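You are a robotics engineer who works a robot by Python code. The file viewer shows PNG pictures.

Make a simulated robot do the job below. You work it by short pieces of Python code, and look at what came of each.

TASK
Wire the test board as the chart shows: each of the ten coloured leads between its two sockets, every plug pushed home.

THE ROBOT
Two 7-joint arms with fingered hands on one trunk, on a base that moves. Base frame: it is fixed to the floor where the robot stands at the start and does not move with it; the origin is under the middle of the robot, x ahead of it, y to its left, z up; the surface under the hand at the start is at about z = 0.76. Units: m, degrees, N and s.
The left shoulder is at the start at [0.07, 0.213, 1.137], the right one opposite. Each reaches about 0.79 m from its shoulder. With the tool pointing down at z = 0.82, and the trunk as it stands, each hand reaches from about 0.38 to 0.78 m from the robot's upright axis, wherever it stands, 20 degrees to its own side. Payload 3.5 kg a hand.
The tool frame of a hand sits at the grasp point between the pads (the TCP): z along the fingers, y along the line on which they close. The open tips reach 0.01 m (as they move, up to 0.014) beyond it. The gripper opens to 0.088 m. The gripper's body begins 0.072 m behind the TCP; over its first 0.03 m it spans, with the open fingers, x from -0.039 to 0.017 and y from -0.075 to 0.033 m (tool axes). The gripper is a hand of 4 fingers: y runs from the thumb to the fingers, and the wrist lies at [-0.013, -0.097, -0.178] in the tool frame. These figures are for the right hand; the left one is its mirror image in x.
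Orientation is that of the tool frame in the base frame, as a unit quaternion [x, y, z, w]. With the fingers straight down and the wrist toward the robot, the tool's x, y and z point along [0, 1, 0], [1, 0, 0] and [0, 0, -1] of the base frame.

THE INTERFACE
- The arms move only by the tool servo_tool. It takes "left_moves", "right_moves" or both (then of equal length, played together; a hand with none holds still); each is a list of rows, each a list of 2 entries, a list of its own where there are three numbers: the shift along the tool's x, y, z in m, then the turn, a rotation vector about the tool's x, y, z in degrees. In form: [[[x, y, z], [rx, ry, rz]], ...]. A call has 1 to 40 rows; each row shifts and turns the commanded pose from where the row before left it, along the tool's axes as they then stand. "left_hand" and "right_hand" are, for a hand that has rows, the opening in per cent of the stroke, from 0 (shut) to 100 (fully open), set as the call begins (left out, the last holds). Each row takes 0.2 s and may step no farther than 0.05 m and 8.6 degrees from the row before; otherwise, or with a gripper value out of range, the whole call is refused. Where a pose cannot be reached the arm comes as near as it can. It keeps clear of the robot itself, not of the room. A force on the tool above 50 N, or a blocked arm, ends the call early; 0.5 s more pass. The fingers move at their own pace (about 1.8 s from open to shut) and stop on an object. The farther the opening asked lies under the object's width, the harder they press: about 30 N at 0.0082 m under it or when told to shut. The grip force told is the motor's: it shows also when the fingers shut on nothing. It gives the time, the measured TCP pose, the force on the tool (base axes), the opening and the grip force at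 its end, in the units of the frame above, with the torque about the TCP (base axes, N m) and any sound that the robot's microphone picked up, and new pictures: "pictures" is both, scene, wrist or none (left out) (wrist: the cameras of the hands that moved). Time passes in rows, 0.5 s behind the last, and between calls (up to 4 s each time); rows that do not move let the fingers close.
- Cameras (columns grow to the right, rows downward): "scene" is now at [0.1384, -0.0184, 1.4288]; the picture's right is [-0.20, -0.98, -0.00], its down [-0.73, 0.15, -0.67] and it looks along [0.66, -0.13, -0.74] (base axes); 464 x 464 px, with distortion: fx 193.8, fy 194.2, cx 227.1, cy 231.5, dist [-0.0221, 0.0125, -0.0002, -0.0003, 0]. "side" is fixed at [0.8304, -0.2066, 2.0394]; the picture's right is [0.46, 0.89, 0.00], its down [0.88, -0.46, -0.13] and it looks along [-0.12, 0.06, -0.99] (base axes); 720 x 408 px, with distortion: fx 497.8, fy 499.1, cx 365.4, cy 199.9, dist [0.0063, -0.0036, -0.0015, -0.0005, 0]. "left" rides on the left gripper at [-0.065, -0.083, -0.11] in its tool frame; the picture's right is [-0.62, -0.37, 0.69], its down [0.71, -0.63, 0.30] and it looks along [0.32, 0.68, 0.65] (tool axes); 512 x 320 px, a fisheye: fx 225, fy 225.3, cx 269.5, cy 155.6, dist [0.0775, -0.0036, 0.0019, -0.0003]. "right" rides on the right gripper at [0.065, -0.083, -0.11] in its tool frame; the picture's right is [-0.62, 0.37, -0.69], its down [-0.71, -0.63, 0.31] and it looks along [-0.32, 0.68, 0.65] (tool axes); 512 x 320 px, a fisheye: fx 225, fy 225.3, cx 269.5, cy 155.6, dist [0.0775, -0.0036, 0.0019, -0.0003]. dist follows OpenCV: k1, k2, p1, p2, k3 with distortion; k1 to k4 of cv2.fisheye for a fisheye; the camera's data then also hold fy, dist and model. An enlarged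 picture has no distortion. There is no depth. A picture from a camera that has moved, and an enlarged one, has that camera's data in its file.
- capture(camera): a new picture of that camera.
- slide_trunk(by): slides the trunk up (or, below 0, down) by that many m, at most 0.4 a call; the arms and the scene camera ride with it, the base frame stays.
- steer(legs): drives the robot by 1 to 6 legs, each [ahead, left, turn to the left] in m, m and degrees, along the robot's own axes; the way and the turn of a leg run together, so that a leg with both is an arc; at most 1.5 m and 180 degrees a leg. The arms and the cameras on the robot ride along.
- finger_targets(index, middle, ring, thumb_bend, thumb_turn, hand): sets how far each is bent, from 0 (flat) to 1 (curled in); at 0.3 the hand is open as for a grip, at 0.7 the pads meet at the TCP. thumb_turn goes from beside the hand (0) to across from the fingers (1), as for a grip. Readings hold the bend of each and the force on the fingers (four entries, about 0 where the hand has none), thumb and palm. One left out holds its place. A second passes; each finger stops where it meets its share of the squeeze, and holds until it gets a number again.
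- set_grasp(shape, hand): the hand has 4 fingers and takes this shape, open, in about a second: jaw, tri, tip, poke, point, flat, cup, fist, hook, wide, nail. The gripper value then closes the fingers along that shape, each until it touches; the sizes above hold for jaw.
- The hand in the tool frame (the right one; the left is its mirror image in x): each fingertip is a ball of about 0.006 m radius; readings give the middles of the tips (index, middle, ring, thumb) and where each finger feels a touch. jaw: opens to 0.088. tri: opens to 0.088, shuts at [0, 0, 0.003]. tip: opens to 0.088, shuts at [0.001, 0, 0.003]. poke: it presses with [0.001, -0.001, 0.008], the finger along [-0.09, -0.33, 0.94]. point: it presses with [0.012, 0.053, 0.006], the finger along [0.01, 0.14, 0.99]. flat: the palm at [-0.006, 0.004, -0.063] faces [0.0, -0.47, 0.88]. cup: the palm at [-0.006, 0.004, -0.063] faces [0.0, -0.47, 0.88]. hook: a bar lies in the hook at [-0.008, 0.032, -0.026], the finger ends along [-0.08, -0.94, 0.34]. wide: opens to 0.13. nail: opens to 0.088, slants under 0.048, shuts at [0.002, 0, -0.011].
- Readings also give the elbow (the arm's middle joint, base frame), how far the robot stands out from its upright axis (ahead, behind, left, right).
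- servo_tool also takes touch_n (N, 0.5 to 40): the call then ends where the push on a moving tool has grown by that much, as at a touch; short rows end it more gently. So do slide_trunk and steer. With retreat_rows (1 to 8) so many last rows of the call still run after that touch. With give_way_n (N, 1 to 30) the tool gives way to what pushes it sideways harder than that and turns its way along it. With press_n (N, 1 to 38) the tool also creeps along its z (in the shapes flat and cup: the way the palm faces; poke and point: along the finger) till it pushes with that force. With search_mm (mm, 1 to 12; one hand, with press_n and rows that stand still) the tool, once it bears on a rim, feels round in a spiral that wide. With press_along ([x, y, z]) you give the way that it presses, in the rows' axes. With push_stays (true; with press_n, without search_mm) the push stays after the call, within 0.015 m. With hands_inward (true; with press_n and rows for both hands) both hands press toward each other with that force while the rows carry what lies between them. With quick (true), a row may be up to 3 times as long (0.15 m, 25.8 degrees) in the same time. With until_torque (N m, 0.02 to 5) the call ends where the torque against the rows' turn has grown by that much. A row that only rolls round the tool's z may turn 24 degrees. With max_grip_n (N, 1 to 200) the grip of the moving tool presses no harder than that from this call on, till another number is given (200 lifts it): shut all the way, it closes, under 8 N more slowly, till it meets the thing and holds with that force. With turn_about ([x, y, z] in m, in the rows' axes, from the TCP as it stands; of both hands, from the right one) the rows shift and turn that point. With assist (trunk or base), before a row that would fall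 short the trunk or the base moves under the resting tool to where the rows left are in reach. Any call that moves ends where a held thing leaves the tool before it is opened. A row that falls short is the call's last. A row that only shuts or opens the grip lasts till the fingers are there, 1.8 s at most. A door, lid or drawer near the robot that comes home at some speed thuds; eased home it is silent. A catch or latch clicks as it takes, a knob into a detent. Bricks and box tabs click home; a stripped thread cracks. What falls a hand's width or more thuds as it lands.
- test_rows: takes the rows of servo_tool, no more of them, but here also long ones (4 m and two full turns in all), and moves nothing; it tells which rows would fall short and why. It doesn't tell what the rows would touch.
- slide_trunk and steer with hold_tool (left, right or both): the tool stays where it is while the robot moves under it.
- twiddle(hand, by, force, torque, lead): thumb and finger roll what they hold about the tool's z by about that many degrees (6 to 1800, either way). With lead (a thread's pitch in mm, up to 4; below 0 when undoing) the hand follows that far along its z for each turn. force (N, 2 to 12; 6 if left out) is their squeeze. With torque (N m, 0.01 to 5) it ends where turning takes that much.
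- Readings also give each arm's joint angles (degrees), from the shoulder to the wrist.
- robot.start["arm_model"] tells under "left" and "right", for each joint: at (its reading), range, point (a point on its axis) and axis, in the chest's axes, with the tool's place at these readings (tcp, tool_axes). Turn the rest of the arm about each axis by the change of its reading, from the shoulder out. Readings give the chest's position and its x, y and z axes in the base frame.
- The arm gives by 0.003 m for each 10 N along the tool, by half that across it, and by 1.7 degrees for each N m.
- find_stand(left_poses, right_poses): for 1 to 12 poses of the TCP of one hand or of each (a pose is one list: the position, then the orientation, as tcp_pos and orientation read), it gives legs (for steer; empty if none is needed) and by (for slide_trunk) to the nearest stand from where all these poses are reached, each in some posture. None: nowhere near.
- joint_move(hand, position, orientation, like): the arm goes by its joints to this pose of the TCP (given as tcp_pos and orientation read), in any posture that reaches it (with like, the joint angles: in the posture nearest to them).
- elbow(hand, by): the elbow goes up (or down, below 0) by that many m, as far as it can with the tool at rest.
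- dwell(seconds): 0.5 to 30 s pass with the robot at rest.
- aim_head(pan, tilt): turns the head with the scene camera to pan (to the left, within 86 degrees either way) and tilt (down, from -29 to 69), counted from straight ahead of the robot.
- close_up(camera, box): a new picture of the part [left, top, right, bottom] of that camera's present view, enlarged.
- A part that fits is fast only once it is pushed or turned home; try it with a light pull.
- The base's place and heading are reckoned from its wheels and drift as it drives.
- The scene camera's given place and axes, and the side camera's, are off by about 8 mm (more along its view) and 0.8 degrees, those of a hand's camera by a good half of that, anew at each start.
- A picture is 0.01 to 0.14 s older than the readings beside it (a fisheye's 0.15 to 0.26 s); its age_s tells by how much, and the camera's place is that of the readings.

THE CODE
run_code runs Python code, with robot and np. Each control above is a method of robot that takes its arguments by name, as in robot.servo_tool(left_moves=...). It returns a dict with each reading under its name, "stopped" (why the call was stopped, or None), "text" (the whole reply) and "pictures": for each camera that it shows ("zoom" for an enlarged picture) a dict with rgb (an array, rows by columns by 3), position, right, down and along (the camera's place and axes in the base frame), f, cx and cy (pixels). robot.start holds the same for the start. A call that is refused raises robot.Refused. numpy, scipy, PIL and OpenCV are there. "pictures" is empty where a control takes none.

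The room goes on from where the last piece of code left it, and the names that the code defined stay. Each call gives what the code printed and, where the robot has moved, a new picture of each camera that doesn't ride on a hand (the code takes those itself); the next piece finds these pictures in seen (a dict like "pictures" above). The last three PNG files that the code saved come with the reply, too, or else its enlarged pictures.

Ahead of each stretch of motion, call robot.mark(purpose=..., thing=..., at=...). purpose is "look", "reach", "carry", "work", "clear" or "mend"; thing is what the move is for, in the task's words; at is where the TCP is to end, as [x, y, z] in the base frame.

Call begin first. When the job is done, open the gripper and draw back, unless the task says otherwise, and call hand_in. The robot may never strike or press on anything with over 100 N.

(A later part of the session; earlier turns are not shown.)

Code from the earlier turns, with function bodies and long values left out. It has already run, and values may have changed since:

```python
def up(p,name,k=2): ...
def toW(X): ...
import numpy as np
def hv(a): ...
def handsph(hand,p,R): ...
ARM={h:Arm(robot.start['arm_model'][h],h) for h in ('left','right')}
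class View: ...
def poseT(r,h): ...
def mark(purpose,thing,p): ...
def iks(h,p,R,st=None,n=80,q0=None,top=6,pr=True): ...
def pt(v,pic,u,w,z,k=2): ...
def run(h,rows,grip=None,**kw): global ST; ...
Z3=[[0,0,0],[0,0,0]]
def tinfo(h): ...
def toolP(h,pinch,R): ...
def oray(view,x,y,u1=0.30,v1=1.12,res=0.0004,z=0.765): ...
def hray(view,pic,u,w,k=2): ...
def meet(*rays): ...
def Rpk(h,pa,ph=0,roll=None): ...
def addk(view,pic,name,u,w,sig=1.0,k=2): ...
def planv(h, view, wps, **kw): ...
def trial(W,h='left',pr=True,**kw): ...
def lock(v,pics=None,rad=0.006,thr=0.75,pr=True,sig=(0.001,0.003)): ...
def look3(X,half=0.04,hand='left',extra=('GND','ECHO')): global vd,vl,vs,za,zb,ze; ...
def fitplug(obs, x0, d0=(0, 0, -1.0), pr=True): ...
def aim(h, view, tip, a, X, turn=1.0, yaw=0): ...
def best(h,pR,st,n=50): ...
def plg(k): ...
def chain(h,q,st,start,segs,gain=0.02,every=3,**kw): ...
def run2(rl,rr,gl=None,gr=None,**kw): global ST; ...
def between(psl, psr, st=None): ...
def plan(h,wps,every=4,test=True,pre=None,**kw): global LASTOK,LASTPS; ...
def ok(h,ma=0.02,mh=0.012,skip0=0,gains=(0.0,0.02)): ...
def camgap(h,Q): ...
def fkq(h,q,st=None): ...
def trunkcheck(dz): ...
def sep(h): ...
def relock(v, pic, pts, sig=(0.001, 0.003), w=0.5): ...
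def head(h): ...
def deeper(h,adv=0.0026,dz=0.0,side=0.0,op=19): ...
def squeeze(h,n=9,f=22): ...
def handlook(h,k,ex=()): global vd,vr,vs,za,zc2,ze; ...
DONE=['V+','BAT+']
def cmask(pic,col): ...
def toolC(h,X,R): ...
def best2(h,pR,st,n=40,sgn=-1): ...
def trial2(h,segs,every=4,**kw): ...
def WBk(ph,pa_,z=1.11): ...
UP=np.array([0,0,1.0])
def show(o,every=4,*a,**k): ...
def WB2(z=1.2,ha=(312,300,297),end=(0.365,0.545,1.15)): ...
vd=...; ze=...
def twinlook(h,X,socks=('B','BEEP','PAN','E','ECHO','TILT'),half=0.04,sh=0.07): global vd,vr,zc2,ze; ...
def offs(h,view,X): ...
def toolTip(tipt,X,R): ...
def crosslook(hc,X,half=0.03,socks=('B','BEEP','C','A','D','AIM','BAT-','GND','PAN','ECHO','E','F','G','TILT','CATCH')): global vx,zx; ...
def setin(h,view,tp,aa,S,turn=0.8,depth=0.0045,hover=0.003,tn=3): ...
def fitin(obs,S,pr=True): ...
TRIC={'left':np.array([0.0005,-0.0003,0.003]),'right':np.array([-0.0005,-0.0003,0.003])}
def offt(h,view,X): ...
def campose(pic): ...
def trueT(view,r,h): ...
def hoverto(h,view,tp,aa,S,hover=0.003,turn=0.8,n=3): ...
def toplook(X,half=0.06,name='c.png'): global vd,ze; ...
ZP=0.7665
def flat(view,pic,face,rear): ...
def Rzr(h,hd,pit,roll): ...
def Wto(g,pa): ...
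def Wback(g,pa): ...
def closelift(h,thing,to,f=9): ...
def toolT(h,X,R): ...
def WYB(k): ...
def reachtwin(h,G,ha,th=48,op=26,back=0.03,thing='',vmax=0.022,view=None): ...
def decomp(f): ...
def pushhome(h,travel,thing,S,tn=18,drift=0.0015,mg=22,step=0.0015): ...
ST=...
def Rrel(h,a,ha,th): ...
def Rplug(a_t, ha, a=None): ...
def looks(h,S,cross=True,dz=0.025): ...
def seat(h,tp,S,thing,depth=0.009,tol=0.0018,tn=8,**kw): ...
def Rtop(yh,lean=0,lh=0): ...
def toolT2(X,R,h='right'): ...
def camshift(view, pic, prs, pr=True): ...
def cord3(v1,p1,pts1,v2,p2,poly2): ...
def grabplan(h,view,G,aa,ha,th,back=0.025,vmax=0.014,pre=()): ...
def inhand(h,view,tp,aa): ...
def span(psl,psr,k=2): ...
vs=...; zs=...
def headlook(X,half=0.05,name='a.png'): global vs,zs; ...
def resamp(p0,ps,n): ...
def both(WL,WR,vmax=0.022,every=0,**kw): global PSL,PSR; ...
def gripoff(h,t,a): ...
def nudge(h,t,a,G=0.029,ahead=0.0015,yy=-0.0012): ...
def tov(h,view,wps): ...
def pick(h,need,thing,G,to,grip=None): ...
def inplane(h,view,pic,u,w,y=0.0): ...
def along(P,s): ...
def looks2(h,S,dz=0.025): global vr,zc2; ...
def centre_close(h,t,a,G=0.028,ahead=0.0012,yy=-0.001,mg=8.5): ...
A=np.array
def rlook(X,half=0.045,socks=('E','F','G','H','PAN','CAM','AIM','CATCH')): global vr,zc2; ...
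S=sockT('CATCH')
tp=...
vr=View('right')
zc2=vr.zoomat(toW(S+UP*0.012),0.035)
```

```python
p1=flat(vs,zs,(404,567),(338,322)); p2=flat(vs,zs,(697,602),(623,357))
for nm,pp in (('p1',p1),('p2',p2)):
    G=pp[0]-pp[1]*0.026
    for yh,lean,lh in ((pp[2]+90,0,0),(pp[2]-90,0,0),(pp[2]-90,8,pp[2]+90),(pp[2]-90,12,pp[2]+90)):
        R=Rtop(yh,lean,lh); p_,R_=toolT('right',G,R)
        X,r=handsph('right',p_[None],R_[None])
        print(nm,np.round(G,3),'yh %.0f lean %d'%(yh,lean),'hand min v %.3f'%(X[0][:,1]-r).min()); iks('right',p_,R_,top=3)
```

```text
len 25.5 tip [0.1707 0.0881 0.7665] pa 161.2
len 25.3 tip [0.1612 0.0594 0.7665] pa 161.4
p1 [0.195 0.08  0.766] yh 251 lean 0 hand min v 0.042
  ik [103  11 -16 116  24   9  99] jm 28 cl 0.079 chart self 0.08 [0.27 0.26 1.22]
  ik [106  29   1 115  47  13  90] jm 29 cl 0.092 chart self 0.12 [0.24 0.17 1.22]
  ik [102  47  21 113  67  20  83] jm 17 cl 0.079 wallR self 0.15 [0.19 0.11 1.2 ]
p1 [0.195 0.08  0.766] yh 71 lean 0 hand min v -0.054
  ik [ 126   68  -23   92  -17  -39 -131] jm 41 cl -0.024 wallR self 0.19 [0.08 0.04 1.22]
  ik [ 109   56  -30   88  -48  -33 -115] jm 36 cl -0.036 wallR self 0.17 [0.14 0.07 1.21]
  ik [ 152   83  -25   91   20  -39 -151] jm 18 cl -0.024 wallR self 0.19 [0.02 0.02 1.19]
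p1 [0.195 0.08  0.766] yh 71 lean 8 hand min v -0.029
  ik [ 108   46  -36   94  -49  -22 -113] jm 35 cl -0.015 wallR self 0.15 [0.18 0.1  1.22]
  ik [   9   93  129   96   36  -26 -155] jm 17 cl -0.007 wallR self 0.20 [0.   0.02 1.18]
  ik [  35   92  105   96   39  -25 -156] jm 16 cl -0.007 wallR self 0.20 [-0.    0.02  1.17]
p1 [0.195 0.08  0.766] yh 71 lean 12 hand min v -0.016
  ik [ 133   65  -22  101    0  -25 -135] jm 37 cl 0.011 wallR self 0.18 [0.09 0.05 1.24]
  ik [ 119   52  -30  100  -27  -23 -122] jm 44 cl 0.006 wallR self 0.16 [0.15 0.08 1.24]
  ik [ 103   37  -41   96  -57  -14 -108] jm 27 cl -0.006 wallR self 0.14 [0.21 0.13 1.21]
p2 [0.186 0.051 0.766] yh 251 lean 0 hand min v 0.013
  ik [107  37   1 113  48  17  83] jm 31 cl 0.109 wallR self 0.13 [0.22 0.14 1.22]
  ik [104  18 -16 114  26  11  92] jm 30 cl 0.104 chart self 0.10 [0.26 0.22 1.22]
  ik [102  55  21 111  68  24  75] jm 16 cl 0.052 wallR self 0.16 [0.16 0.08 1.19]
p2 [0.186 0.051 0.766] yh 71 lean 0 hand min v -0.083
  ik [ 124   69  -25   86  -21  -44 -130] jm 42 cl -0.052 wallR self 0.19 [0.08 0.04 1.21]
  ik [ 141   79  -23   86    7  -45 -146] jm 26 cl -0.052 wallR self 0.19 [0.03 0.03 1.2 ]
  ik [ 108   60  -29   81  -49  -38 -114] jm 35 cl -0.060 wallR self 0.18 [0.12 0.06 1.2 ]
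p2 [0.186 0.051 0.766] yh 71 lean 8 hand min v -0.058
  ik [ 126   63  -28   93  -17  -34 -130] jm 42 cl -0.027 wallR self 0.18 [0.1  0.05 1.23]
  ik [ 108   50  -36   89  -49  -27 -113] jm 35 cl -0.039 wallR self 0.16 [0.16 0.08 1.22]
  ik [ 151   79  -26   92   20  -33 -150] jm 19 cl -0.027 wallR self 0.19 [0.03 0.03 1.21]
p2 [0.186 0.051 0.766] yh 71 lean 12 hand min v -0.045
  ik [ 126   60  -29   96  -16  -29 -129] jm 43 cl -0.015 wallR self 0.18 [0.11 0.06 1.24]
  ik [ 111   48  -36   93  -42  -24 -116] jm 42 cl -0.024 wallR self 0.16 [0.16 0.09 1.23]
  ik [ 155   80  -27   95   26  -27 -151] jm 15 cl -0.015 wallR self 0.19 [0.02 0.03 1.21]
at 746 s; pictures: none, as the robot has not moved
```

```python
G=p2[0]-p2[1]*0.026
p,R=poseT(ST,'right'); b=-hv(head('right'))
pre=[(p+UP*0.0035,R),(p+UP*0.0035,R)]
yg=p2[2]+90-360
Rg=Rtop(yg)
W=[(p+b*0.03+UP*0.015,R),
   (A([0.32,0.265,0.85]),Rtop(140,28,60)),
   (A([0.335,0.225,0.865]),Rtop(90,12,40)),
   (A([0.335,0.19,0.87]),Rtop(35,0,0)),
   (A([0.31,0.15,0.865]),Rtop(-20,0,0)),
   (A([0.255,0.10,0.85]),Rtop(-70,0,0)),
   toolT('right',G+A([0.006,0.005,0.05]),Rtop(yg+4)),toolT('right',G+UP*0.022,Rg)]
rows=plan('right',W,vmax=0.03,pre=pre,every=3)
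print(len(rows),ok('right',skip0=4))
```

```text
gain 0.0 arm 0.064 wallR @15 hand -0.000 partsN @2 maxerr 0.000 end q [111  29  -8 117  40  13  86]
   0 [0.319 0.345 0.813] q [  94   23   -5   74  -66  -54 -157] e 0.000 arm 0.103 chart hand 0.001 partsN self 0.11
   3 [0.311 0.319 0.823] q [  96   26   -8   75  -67  -57 -159] e 0.000 arm 0.113 chart hand 0.011 partsN self 0.11
   6 [0.317 0.276 0.845] q [ 106   28  -14   83  -59  -54 -152] e 0.000 arm 0.093 wallR hand 0.052 plugs self 0.12
   9 [0.325 0.252 0.855] q [ 113   32  -13   88  -50  -51 -140] e 0.000 arm 0.083 wallR hand 0.063 plugs self 0.12
   12 [0.332 0.237 0.862] q [ 118   38  -12   92  -42  -45 -127] e 0.000 arm 0.073 wallR hand 0.075 plugs self 0.14
   15 [0.335 0.223 0.865] q [ 124   43  -13   98  -34  -36 -115] e 0.000 arm 0.069 wallR hand 0.087 plugs self 0.14
   18 [0.335 0.209 0.868] q [ 131   45  -15  105  -27  -23 -102] e 0.000 arm 0.074 wallR hand 0.092 wheels self 0.15
   21 [0.335 0.197 0.87 ] q [136  46 -17 112 -21  -9 -87] e 0.000 arm 0.071 wallR hand 0.091 wheels self 0.15
   24 [0.333 0.181 0.87 ] q [139  46 -19 118 -18   7 -72] e 0.000 arm 0.069 wallR hand 0.091 wheels self 0.15
   27 [0.324 0.167 0.868] q [140  44 -20 125 -13  24 -53] e 0.000 arm 0.077 wallR hand 0.089 wheels self 0.15
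   30 [0.31  0.15  0.865] q [137  39 -17 129  -1  37 -25] e 0.000 arm 0.098 wallR hand 0.086 wheels self 0.13
   33 [0.292 0.131 0.861] q [132  32 -11 130  19  41  13] e 0.000 arm 0.105 chart hand 0.082 wheels self 0.12
   36 [0.267 0.11  0.854] q [127  27  -7 130  36  35  46] e 0.000 arm 0.098 chart hand 0.075 wheels self 0.11
   39 [0.237 0.087 0.845] q [123  26  -7 128  42  26  66] e 0.000 arm 0.094 chart hand 0.066 wheels self 0.11
   42 [0.201 0.062 0.829] q [120  29  -8 124  43  17  79] e 0.000 arm 0.104 chart hand 0.055 wallR self 0.12
   45 [0.186 0.051 0.792] q [112  30  -7 117  41  14  85] e 0.000 arm 0.113 chart hand 0.039 wheels self 0.12
   45 [0.186 0.051 0.792] q [112  30  -7 117  41  14  85] e 0.000 arm 0.113 chart hand 0.039 wheels self 0.12
gain 0.02 arm 0.069 wallR @15 hand -0.000 partsN @2 maxerr 0.000 end q [112  30  -7 117  41  14  85]
46 rows: every row is in reach
46 True
at 746 s; pictures: scene, side
```

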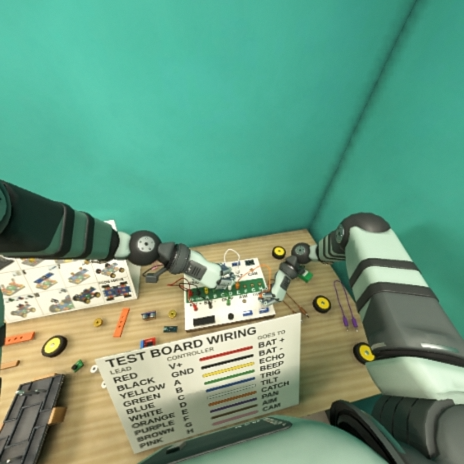

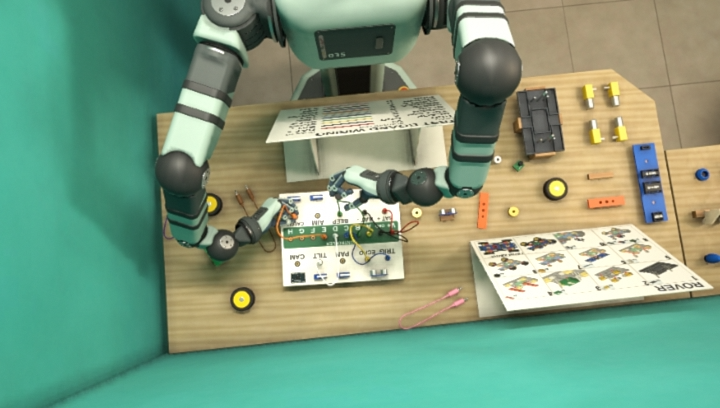

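```python
mark('clear','orange plug in CATCH',W[0][0])
run('right',rows[:8],23)
if not ST['stopped']:
    mark('reach','purple plug',W[-1][0])
    run('right',rows[8:]+[Z3]*2,20)
    print(ST['stopped']); tinfo('right')
    vr=View('right'); zc2=vr.zoomat(toW(G+A([0,0.01,0.005])),0.045); up(zc2,'b.png',2)
    headlook(A([0.36,0.37,0.88]),0.09,'a.png'); toplook(A([0.36,0.37,0.88]),0.07,'c.png')
```

```text
right stop: None T [0.3202 0.2673 0.844 ] F [-0.581  -1.5207 -0.9   ] w 0.0184 grip 0.0 q [ 109   26  -18   85  -61  -50 -146] el [0.24 0.18 1.23] zc 1.1763
    {"right joints allow a turn about the tool's z of": [170.0, -40.0]}
right stop: None T [0.1874 0.0509 0.7887] F [ 0.4455 -0.0387  0.    ] w 0.0173 grip 0.2 q [112  29  -9 118  40  13  86] el [0.23 0.17 1.25] zc 1.1762
    {'left_mean force': [0.68, -0.22, 0.12], 'right_mean force': [0.23, -0.33, 0.04], "right joints allow a turn about the tool's z of": [160.0, -50.0]}
None
  pinch [0.1875 0.0512 0.7847] ff [0.0, 0.0, 0.0, 0.0, 0.0, 0.1] tips [0.0078, 0.0134, 0.004] [0.0004, -0.016, 0.0028] touch None depth None
scene locked on ['H', 'F', 'G', 'AIM'] err mm 0.05 d [-0.  0.  0.] [ 0.    0.   -0.02]
side locked on ['AIM', 'PAN', 'CAM'] err mm 0.08 d [0.  0.  0.1] [-0.   -0.01  0.02]
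at 756 s; pictures: scene, side, b.png, a.png, c.png
```

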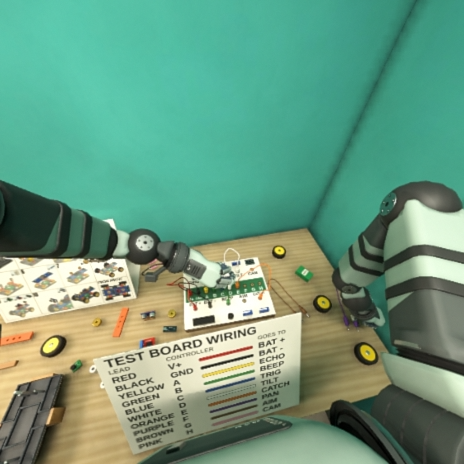

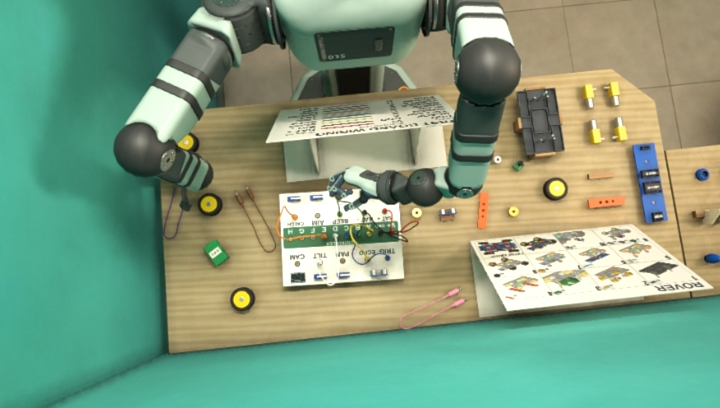

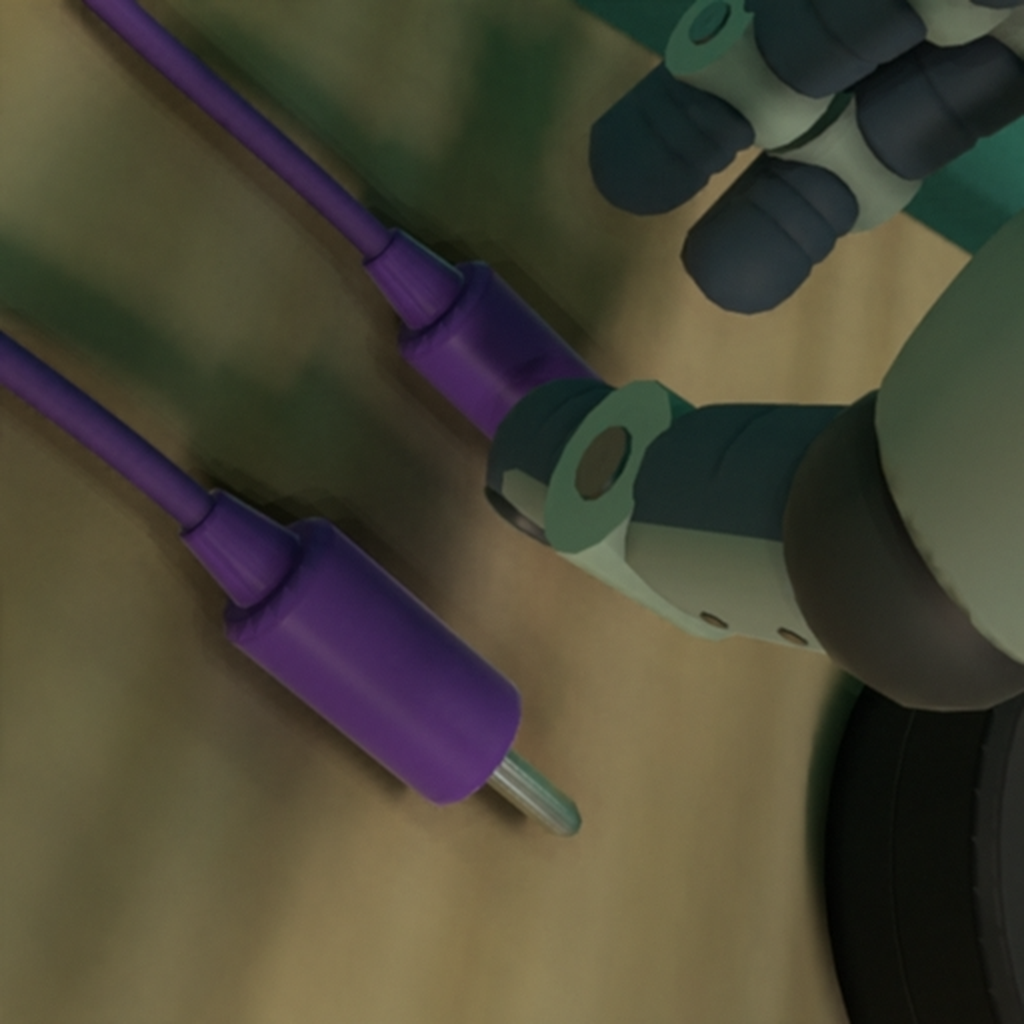

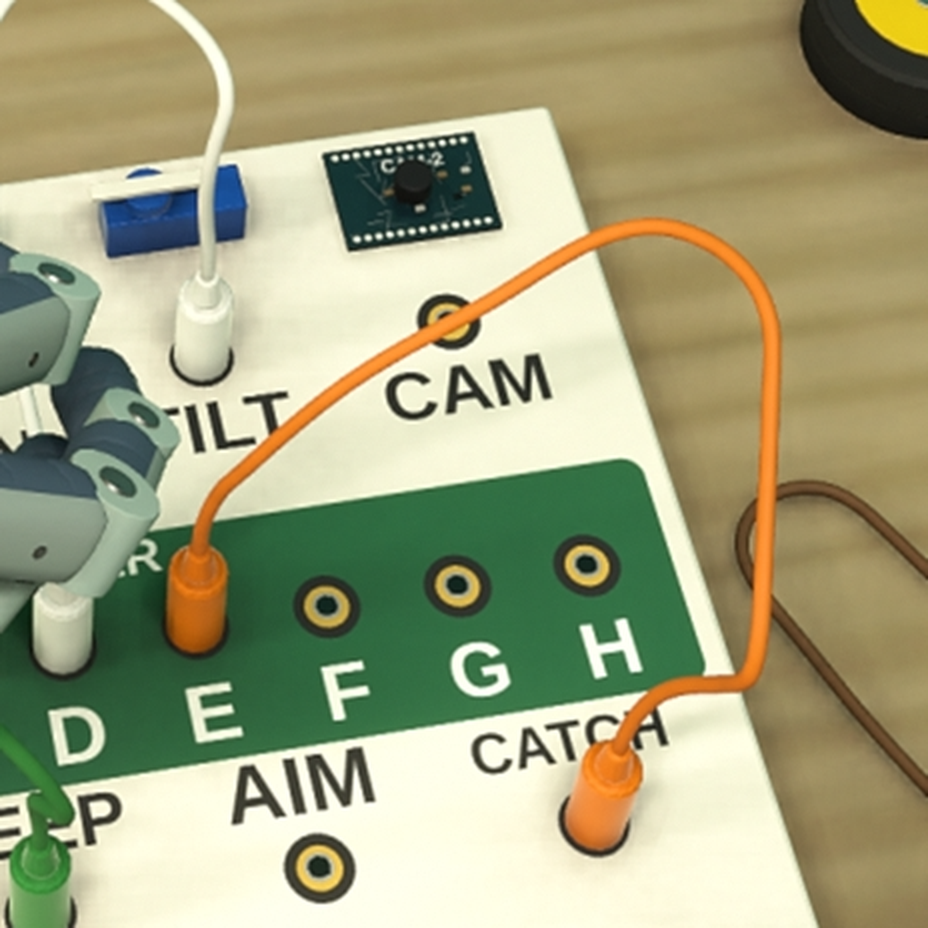

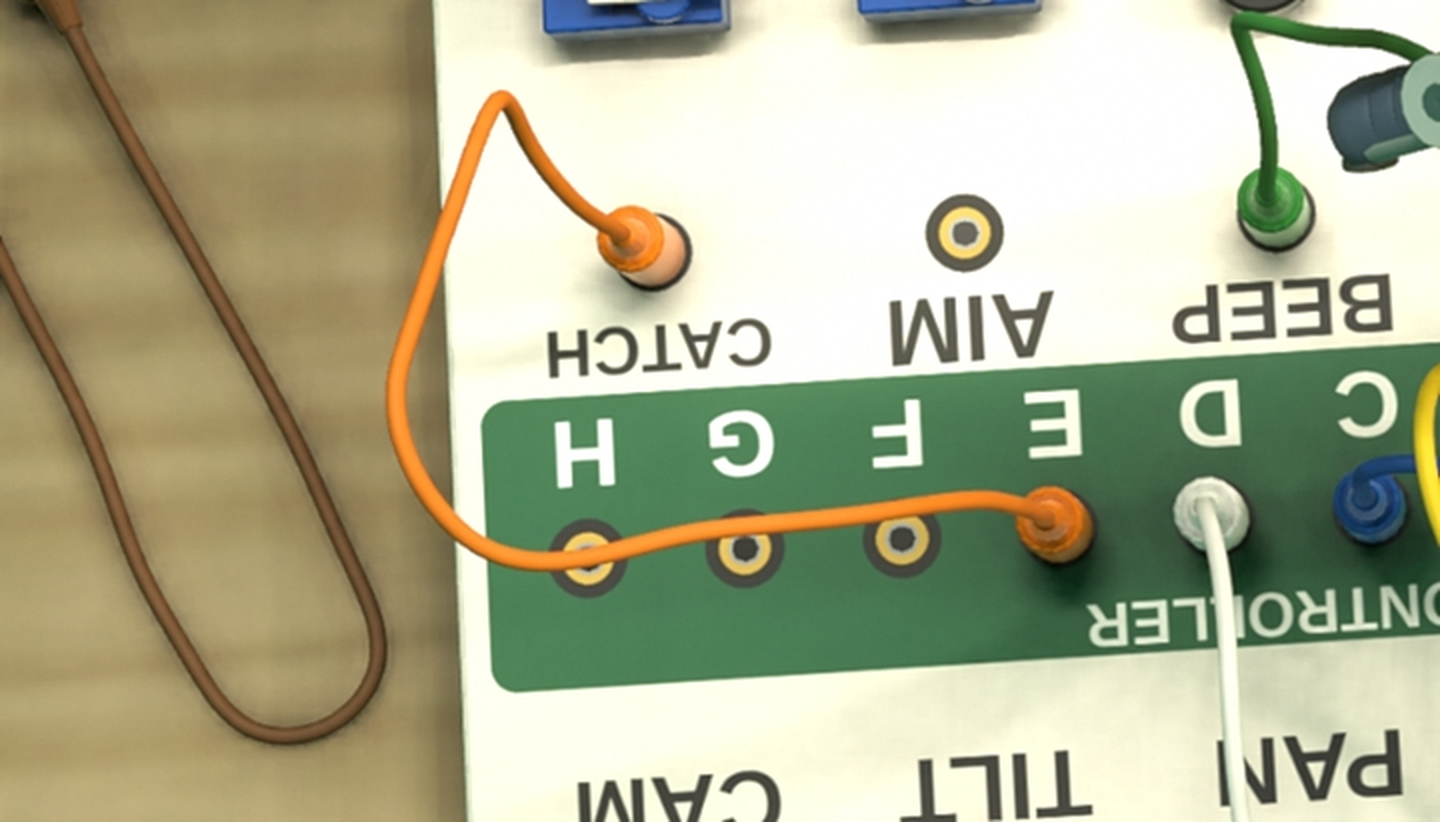

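```python
t=camshift(vr,zc2,[(p2[0]-p2[1]*0.047,(384,246)),(p2[0]-p2[1]*0.0385,(441,307)),(p1[0]-p1[1]*0.047,(202,517)),(p1[0]-p1[1]*0.0385,(276,576)),(p1[0],(577,829))])
pt_,Rt=trueT(vr,ST,'right')
tri0=pt_+Rt@TRIC['right']
need=G-(tri0+t)
print(tri0,need*1000)
for z in (ZP,ZP+0.0015,ZP+0.003):
    b2=pt(vr,zc2,384,246,z); b1=pt(vr,zc2,202,517,z); t1=pt(vr,zc2,577,829,z)
    print(z,np.round((b2+p2[1]*0.021-tri0)*1000,1),'len %.1f'%(1000*np.linalg.norm(b1-t1)),'sep %.1f'%(1000*np.linalg.norm(b1-b2)), 'ref sep %.1f'%(1000*np.linalg.norm(p1[0]-p1[1]*0.047-p2[0]+p2[1]*0.047)))
WU=[(A([0.20,0.065,0.87]),Rtop(yg,10,160)),(A([0.235,0.10,0.98]),Rtop(yg+10,15,120)),(A([0.28,0.17,1.10]),Rtop(yg+35,22,40)),(A([0.34,0.24,1.19]),Rtop(yg+75,30,20)),(A([0.40,0.315,1.235]),Rtop(10,35,20))]
rows=plan('right',WU,vmax=0.02)
print(ok('right',skip0=2)); between([],LASTPS)
```

```text
cam shift mm [-1.1 -2.3 -2.6] res [0.06 0.33 0.21 0.11 0.48]
[0.1878 0.0505 0.785 ] [ -0.7781   2.8707 -15.9282]
0.7665 [ -2.2   1.6 -18.5] len 48.4 sep 30.9 ref sep 30.0
0.7679999999999999 [ -1.4   2.3 -17. ] len 47.8 sep 30.6 ref sep 30.0
0.7695 [ -0.5   3.  -15.5] len 47.3 sep 30.2 ref sep 30.0
gain 0.0 arm 0.111 chart @0 hand 0.040 wheels @0 maxerr 0.030 end q [168 -21 -47 130 -68  16 -13]
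   0 [0.188 0.051 0.793] q [112  28  -9 117  40  12  86] e 0.000 arm 0.111 chart hand 0.040 wheels self 0.12
   4 [0.198 0.063 0.861] q [126  23 -12 120  41  -6  76] e 0.000 arm 0.129 chart hand 0.053 wallR self 0.10
   8 [0.218 0.082 0.931] q [143  19 -16 124  38 -16  66] e 0.000 arm 0.141 wallR hand 0.066 wallR self 0.09
   12 [0.24  0.107 0.996] q [156  11 -19 126  31 -24  57] e 0.000 arm 0.155 wallR hand 0.088 wallR self 0.07
   16 [0.259 0.137 1.051] q [167  -4 -29 135  10 -18  58] e 0.000 arm 0.171 chart hand 0.120 wallR self 0.04
   20 [0.28  0.17  1.099] q [168 -21 -46 141 -21  -9  53] e 0.003 arm 0.171 chart hand 0.148 wallR self -0.02
   24 [0.306 0.201 1.145] q [168 -21 -55 142 -39   0  35] e 0.025 arm 0.171 chart hand 0.175 wallR self -0.02
   28 [0.333 0.232 1.183] q [168 -21 -58 142 -53  10  17] e 0.030 arm 0.171 chart hand 0.206 wallR self -0.02
   32 [0.363 0.268 1.211] q [168 -21 -55 139 -61  14   2] e 0.025 arm 0.171 chart hand 0.238 chart self -0.02
   36 [0.393 0.305 1.231] q [168 -21 -49 132 -67  16 -10] e 0.008 arm 0.171 chart hand 0.228 wallB self -0.02
   38 [0.4   0.315 1.235] q [168 -21 -47 130 -68  16 -13] e 0.003 arm 0.171 chart hand 0.222 wallB self -0.02
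gain 0.02 arm 0.111 chart @0 hand 0.040 wheels @0 maxerr 0.030 end q [168 -21 -47 130 -68  16 -13]
39 rows: right hand would fall short: row 21, 22, 23, 24, 25, 26, 27, 28, 29, 30 (row 21: the arm would meet the robot's body; short by 0.009 m and 2.0 degrees; another posture of the arm reaches the last pose; with assist the robot looks for a place from which the rows are in reach)
NOT RUN: margins too small or out of reach
False
arms apart 0.215 @38
at 756 s; pictures: scene, side
```

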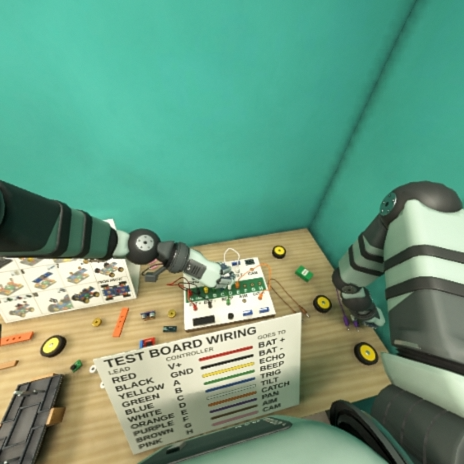

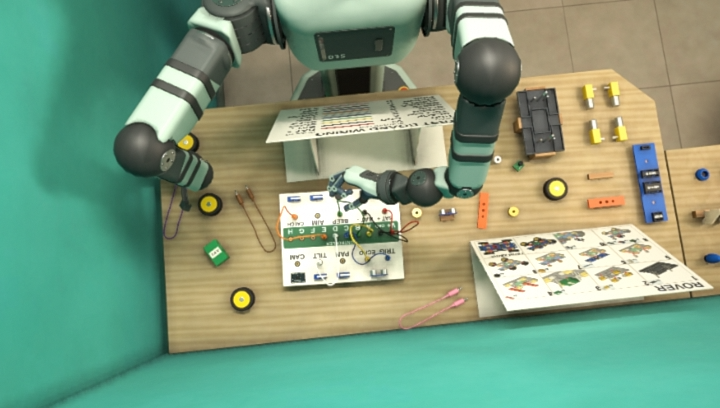

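```python
WU=[(A([0.205,0.06,0.87]),Rtop(yg,10,160)),(A([0.24,0.07,0.98]),Rtop(yg+8,16,150)),(A([0.30,0.10,1.09]),Rtop(yg+35,16,130)),(A([0.37,0.17,1.16]),Rtop(yg+80,16,90)),(A([0.41,0.25,1.205]),Rtop(20,25,70)),(A([0.425,0.33,1.23]),Rtop(45,33,60))]
rows=plan('right',WU,vmax=0.02)
print(ok('right',skip0=2)); between([],LASTPS)
```

```text
gain 0.0 arm 0.103 wallR @36 hand 0.040 wheels @1 maxerr 0.000 end q [163  17 -25 102 -65 -17 -28]
   0 [0.188 0.051 0.793] q [113  28  -9 117  40  12  86] e 0.000 arm 0.112 chart hand 0.041 wheels self 0.12
   4 [0.203 0.059 0.862] q [126  23 -12 119  41  -7  75] e 0.000 arm 0.134 chart hand 0.049 wallR self 0.10
   8 [0.224 0.065 0.937] q [139  17 -16 118  41 -21  63] e 0.000 arm 0.135 wallR hand 0.053 wallR self 0.08
   12 [0.252 0.074 1.007] q [150  11 -20 116  37 -31  49] e 0.000 arm 0.135 wallR hand 0.059 wallR self 0.07
   16 [0.283 0.09  1.065] q [159   5 -25 114  25 -36  38] e 0.000 arm 0.137 wallR hand 0.072 wallR self 0.06
   20 [0.318 0.113 1.11 ] q [164  -2 -32 114   4 -36  31] e 0.000 arm 0.147 wallR hand 0.090 wallR self 0.04
   24 [0.35  0.145 1.141] q [166  -5 -39 113 -18 -31  24] e 0.000 arm 0.151 wallR hand 0.116 wallR self 0.04
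   28 [0.377 0.181 1.168] q [165  -4 -46 110 -41 -25  16] e 0.000 arm 0.144 wallR hand 0.144 wallR self 0.04
   32 [0.397 0.215 1.189] q [160   0 -51 105 -64 -18   5] e 0.000 arm 0.114 wallR hand 0.133 wallR self 0.05
   36 [0.412 0.259 1.208] q [161   8 -42 101 -69 -18  -9] e 0.000 arm 0.100 wallR hand 0.135 wallR self 0.07
   40 [0.423 0.315 1.226] q [162  14 -30 101 -69 -16 -24] e 0.000 arm 0.118 wallR hand 0.164 wallR self 0.08
   42 [0.425 0.33  1.23 ] q [162  15 -27 102 -68 -16 -27] e 0.000 arm 0.125 wallR hand 0.174 wallR self 0.08
gain 0.02 arm 0.100 wallR @36 hand 0.040 wheels @1 maxerr 0.000 end q [162  15 -27 102 -68 -16 -27]
43 rows: every row is in reach
True
arms apart 0.225 @42
at 756 s; pictures: scene, side
```

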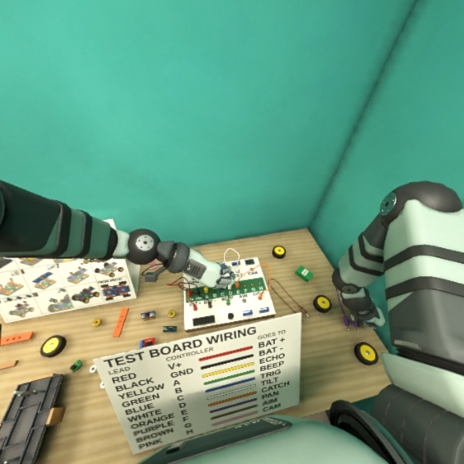

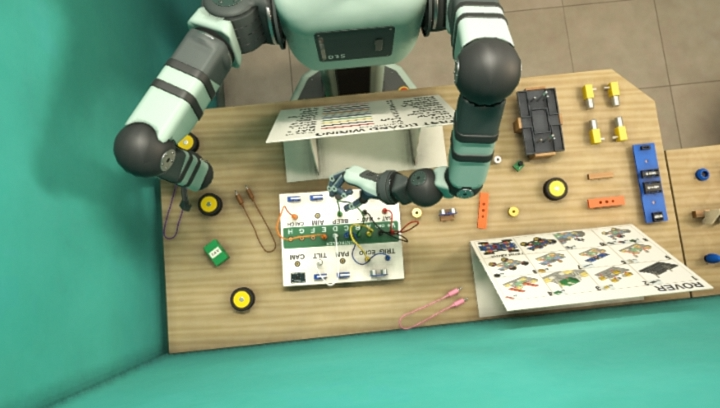

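```python
need=np.array([-0.0010,0.0022,-0.0168])
g=pick('right',need,'purple plug',G,A([0.44,0.37,1.25]))
print(g)
vr=View('right'); zc2=vr.zoomat(toW(G+np.array([0,0.005,0.008])),0.04); up(zc2,'b.png',2)
```

```text
right stop: stopped in row 11 (right hand): the force on the tool changed by as much as was asked; the commanded pose now lies on the row's line, as far along as the tool got T [0.1856 0.0534 0.7715] F [ 0.2945 -0.7438  0.2   ] w 0.0174 grip 0.0 q [108  29  -7 116  39  14  88] el [0.23 0.18 1.23] zc 1.1762
    {"right joints allow a turn about the tool's z of": [150.0, -50.0], 'stopped in row 11 (right hand)': "the force on the tool changed by as much as was asked; the commanded pose now lies on the row's line, as far along as the tool got"}
  pinch [0.1857 0.0537 0.7675] ff [0.0, 0.0, 0.0, 0.0, 0.3, 0.0] tips [0.0078, 0.0134, 0.004] [0.0004, -0.016, 0.0028] touch None depth None
right stop: None T [0.1856 0.0536 0.7715] F [-0.4106 -0.5928  2.9   ] w 0.0067 grip 4.8 q [108  28  -7 115  40  14  88] el [0.23 0.18 1.23] zc 1.1762
    {'left_mean force': [-0.2, 0.04, -0.1], 'right_mean force': [-0.23, -0.57, 2.16], 'right_touch': [[0.0064, 0.0076, 0.0064], [-0.0078, 0.005, 0.0043], None, [-0.0003, -0.0061, 0.0031]], "right joints allow a turn about the tool's z of": [150.0, -50.0]}
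  pinch [0.1857 0.0539 0.7675] ff [4.4, 2.7, 0.0, 0.0, 5.5, 0.0] tips [0.0075, 0.0086, 0.0044] [-0.0007, -0.0113, 0.0016] touch [[0.0064, 0.0076, 0.0064], [-0.0078, 0.005, 0.0043], None, [-0.0003, -0.0061, 0.0031]] depth [0.0064, 0.0043, None, 0.0031]
right stop: None T [0.1835 0.0525 0.7798] F [-0.2421 -0.2034 -0.2   ] w 0.0057 grip 6.8 q [110  28  -8 117  40  14  87] el [0.23 0.17 1.23] zc 1.1762
    {'right_touch': [[0.0065, 0.0056, 0.0047], [-0.0076, 0.0057, 0.0039], None, [0.0002, -0.0067, 0.0037]], "right joints allow a turn about the tool's z of": [150.0, -50.0]}
  pinch [0.1836 0.0527 0.7758] ff [3.5, 3.0, 0.1, 0.0, 6.5, 0.1] tips [0.0075, 0.0086, 0.0044] [0.0, -0.0107, 0.0037] touch [[0.0065, 0.0056, 0.0047], [-0.0076, 0.0057, 0.0039], None, [0.0002, -0.0067, 0.0037]] depth [0.0047, 0.0039, None, 0.0037]
True
at 763 s; pictures: scene, side, b.png
```

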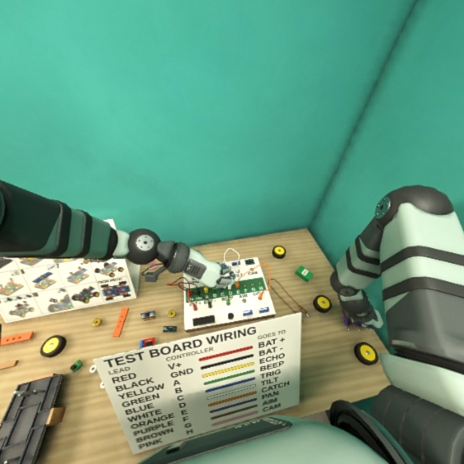

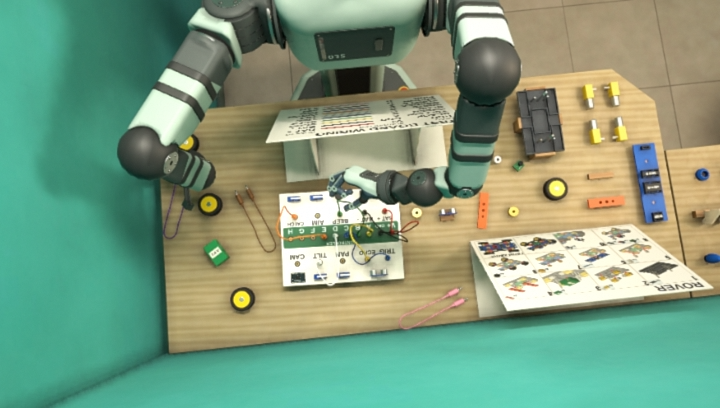

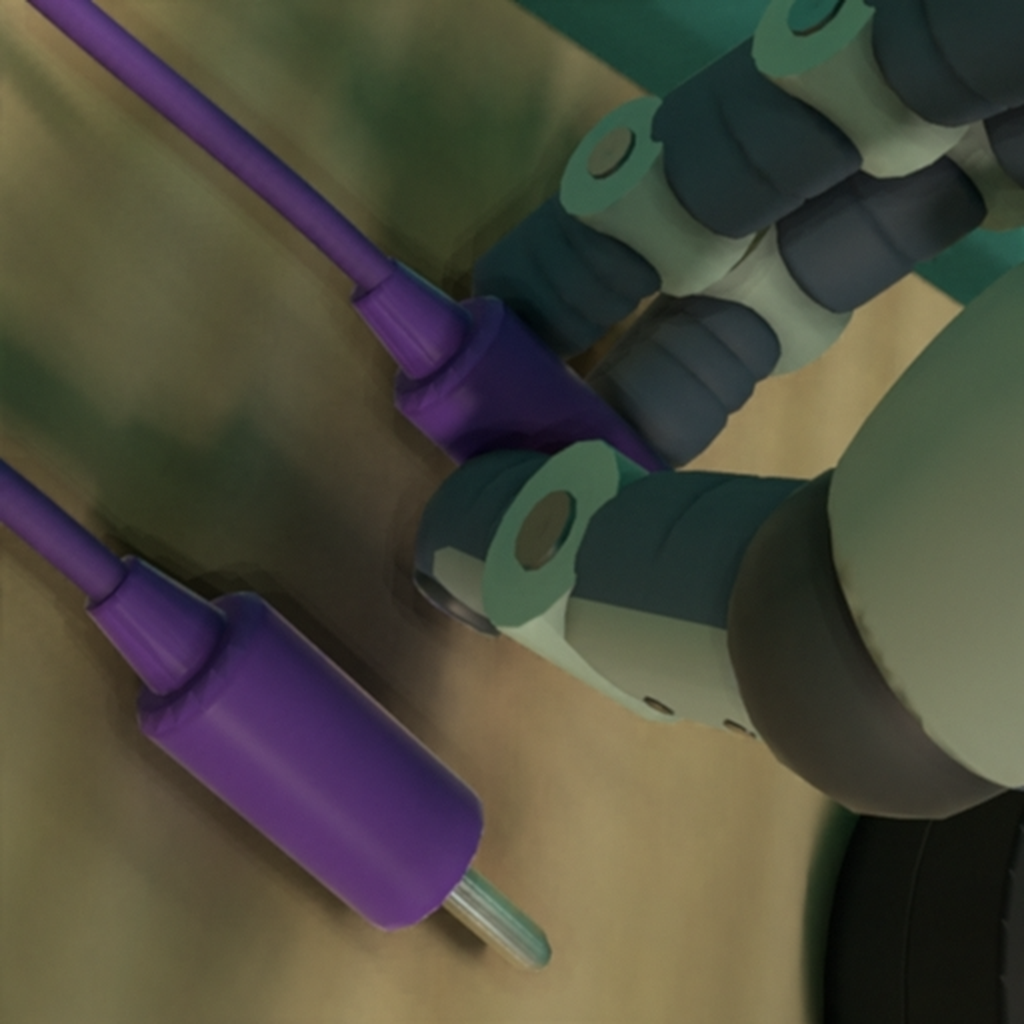

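```python
WU=[(A([0.203,0.058,0.87]),Rtop(yg,10,160)),(A([0.24,0.066,0.98]),Rtop(yg+8,16,150)),(A([0.30,0.095,1.10]),Rtop(yg+35,16,130)),(A([0.375,0.165,1.185]),Rtop(yg+80,17,85)),(A([0.425,0.255,1.24]),Rtop(20,27,65)),(A([0.445,0.365,1.25]),Rtop(45,36,58))]
rows=plan('right',WU,vmax=0.022,every=5)
if ok('right',skip0=2) and between([],LASTPS)>0.05:
    mark('carry','purple lead',WU[-1][0])
    rows=rows+[Z3]*2
    run('right',rows[:24])
    if not ST['stopped']: run('right',rows[24:])
    print(ST['stopped']); tinfo('right')
```

```text
gain 0.0 arm 0.104 wallR @35 hand 0.037 wheels @0 maxerr 0.000 end q [161  11 -23  99 -67  -9 -23]
   0 [0.184 0.053 0.785] q [111  28  -8 117  40  13  87] e 0.000 arm 0.110 chart hand 0.037 wheels self 0.12
   5 [0.206 0.059 0.88 ] q [130  22 -14 119  41 -10  73] e 0.000 arm 0.135 wallR hand 0.048 wallR self 0.10
   10 [0.239 0.066 0.978] q [145  14 -19 116  39 -27  54] e 0.000 arm 0.130 wallR hand 0.052 wallR self 0.07
   15 [0.278 0.082 1.063] q [158   6 -25 114  27 -36  38] e 0.000 arm 0.132 wallR hand 0.066 wallR self 0.06
   20 [0.321 0.11  1.128] q [165  -3 -35 112   2 -38  29] e 0.000 arm 0.142 wallR hand 0.086 wallR self 0.04
   25 [0.363 0.15  1.172] q [167  -5 -43 109 -27 -32  23] e 0.000 arm 0.142 wallR hand 0.119 wallR self 0.04
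   30 [0.397 0.195 1.21 ] q [164  -2 -50 103 -56 -24  16] e 0.000 arm 0.123 wallR hand 0.133 wallR self 0.05
   35 [0.423 0.247 1.238] q [161   6 -45  96 -70 -18   1] e 0.000 arm 0.101 wallR hand 0.133 wallR self 0.06
   40 [0.44  0.328 1.249] q [162  11 -29  98 -68 -13 -17] e 0.000 arm 0.132 wallR hand 0.169 wallB self 0.07
   43 [0.445 0.365 1.25 ] q [161  13 -21 100 -65 -11 -24] e 0.000 arm 0.155 wallR hand 0.167 wallB self 0.08
gain 0.02 arm 0.101 wallR @35 hand 0.037 wheels @0 maxerr 0.000 end q [161  13 -21 100 -65 -11 -24]
44 rows: every row is in reach
arms apart 0.222 @43
right stop: None T [0.3496 0.134  1.1546] F [-0.2421 -0.2034 -0.2   ] w 0.0057 grip 6.3 q [170  -1 -34 111  -7 -35  23] el [0.05 0.31 1.46] zc 1.176
    {'right_touch': [[0.0066, 0.0041, 0.0049], [-0.0073, 0.0048, 0.0045], None, [-0.0002, -0.006, 0.0038]], "right joints allow a turn about the tool's z of": [120.0, -110.0]}
right stop: None T [0.4479 0.3646 1.25  ] F [ 0.5211  0.3139 -0.1   ] w 0.0057 grip 6.7 q [159   8 -27  98 -72  -7 -21] el [0.1  0.26 1.44] zc 1.1761
    {'left_mean force': [-0.04, -0.53, -0.02], 'right_mean force': [-0.21, -0.32, -0.3], 'right_touch': [[0.0075, 0.0047, 0.0051], [-0.0067, 0.0055, 0.0038], None, [0.0008, -0.0063, 0.0037]], "right joints allow a turn about the tool's z of": [50.0, -60.0]}
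None
  pinch [0.449  0.3664 1.2466] ff [3.1, 3.0, 0.0, 0.0, 6.3, 0.0] tips [0.0075, 0.0086, 0.0044] [0.0, -0.0107, 0.0037] touch [[0.0075, 0.0047, 0.0051], [-0.0067, 0.0055, 0.0038], None, [0.0008, -0.0063, 0.0037]] depth [0.0004, 0.0008, None, 0.0065]
at 773 s; pictures: scene, side
```

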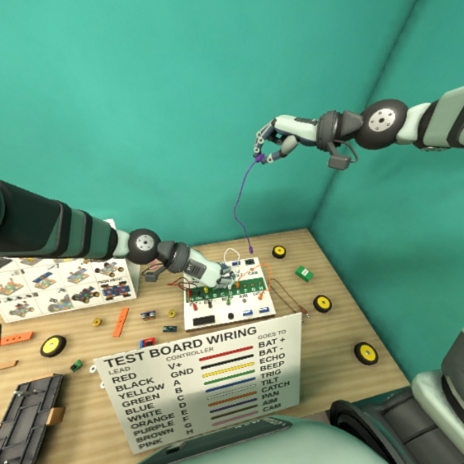

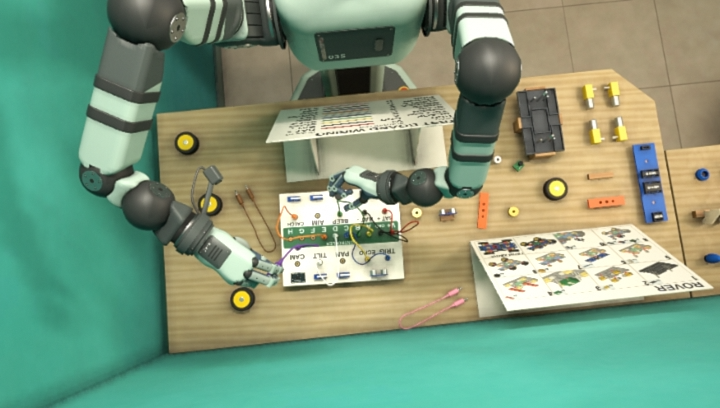

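```python
X=A([0.41,0.395,1.01])
headlook(X,0.08,'b.png'); crosslook('left',X,0.07); toplook(X,0.06,'c.png')
```

```text
scene locked on ['F', 'G', 'H', 'AIM'] err mm 0.04 d [ 0. -0. -0.] [-0.01  0.   -0.  ]
left locked on ['PAN'] err mm 0.04 d [-0.7 -1.1  0.6] [-0.22  0.07 -0.1 ]
side locked on ['AIM', 'PAN', 'CAM'] err mm 0.04 d [0.  0.  0.1] [ 0.   -0.    0.02]
at 776 s; pictures: b.png, a.png, c.png
```

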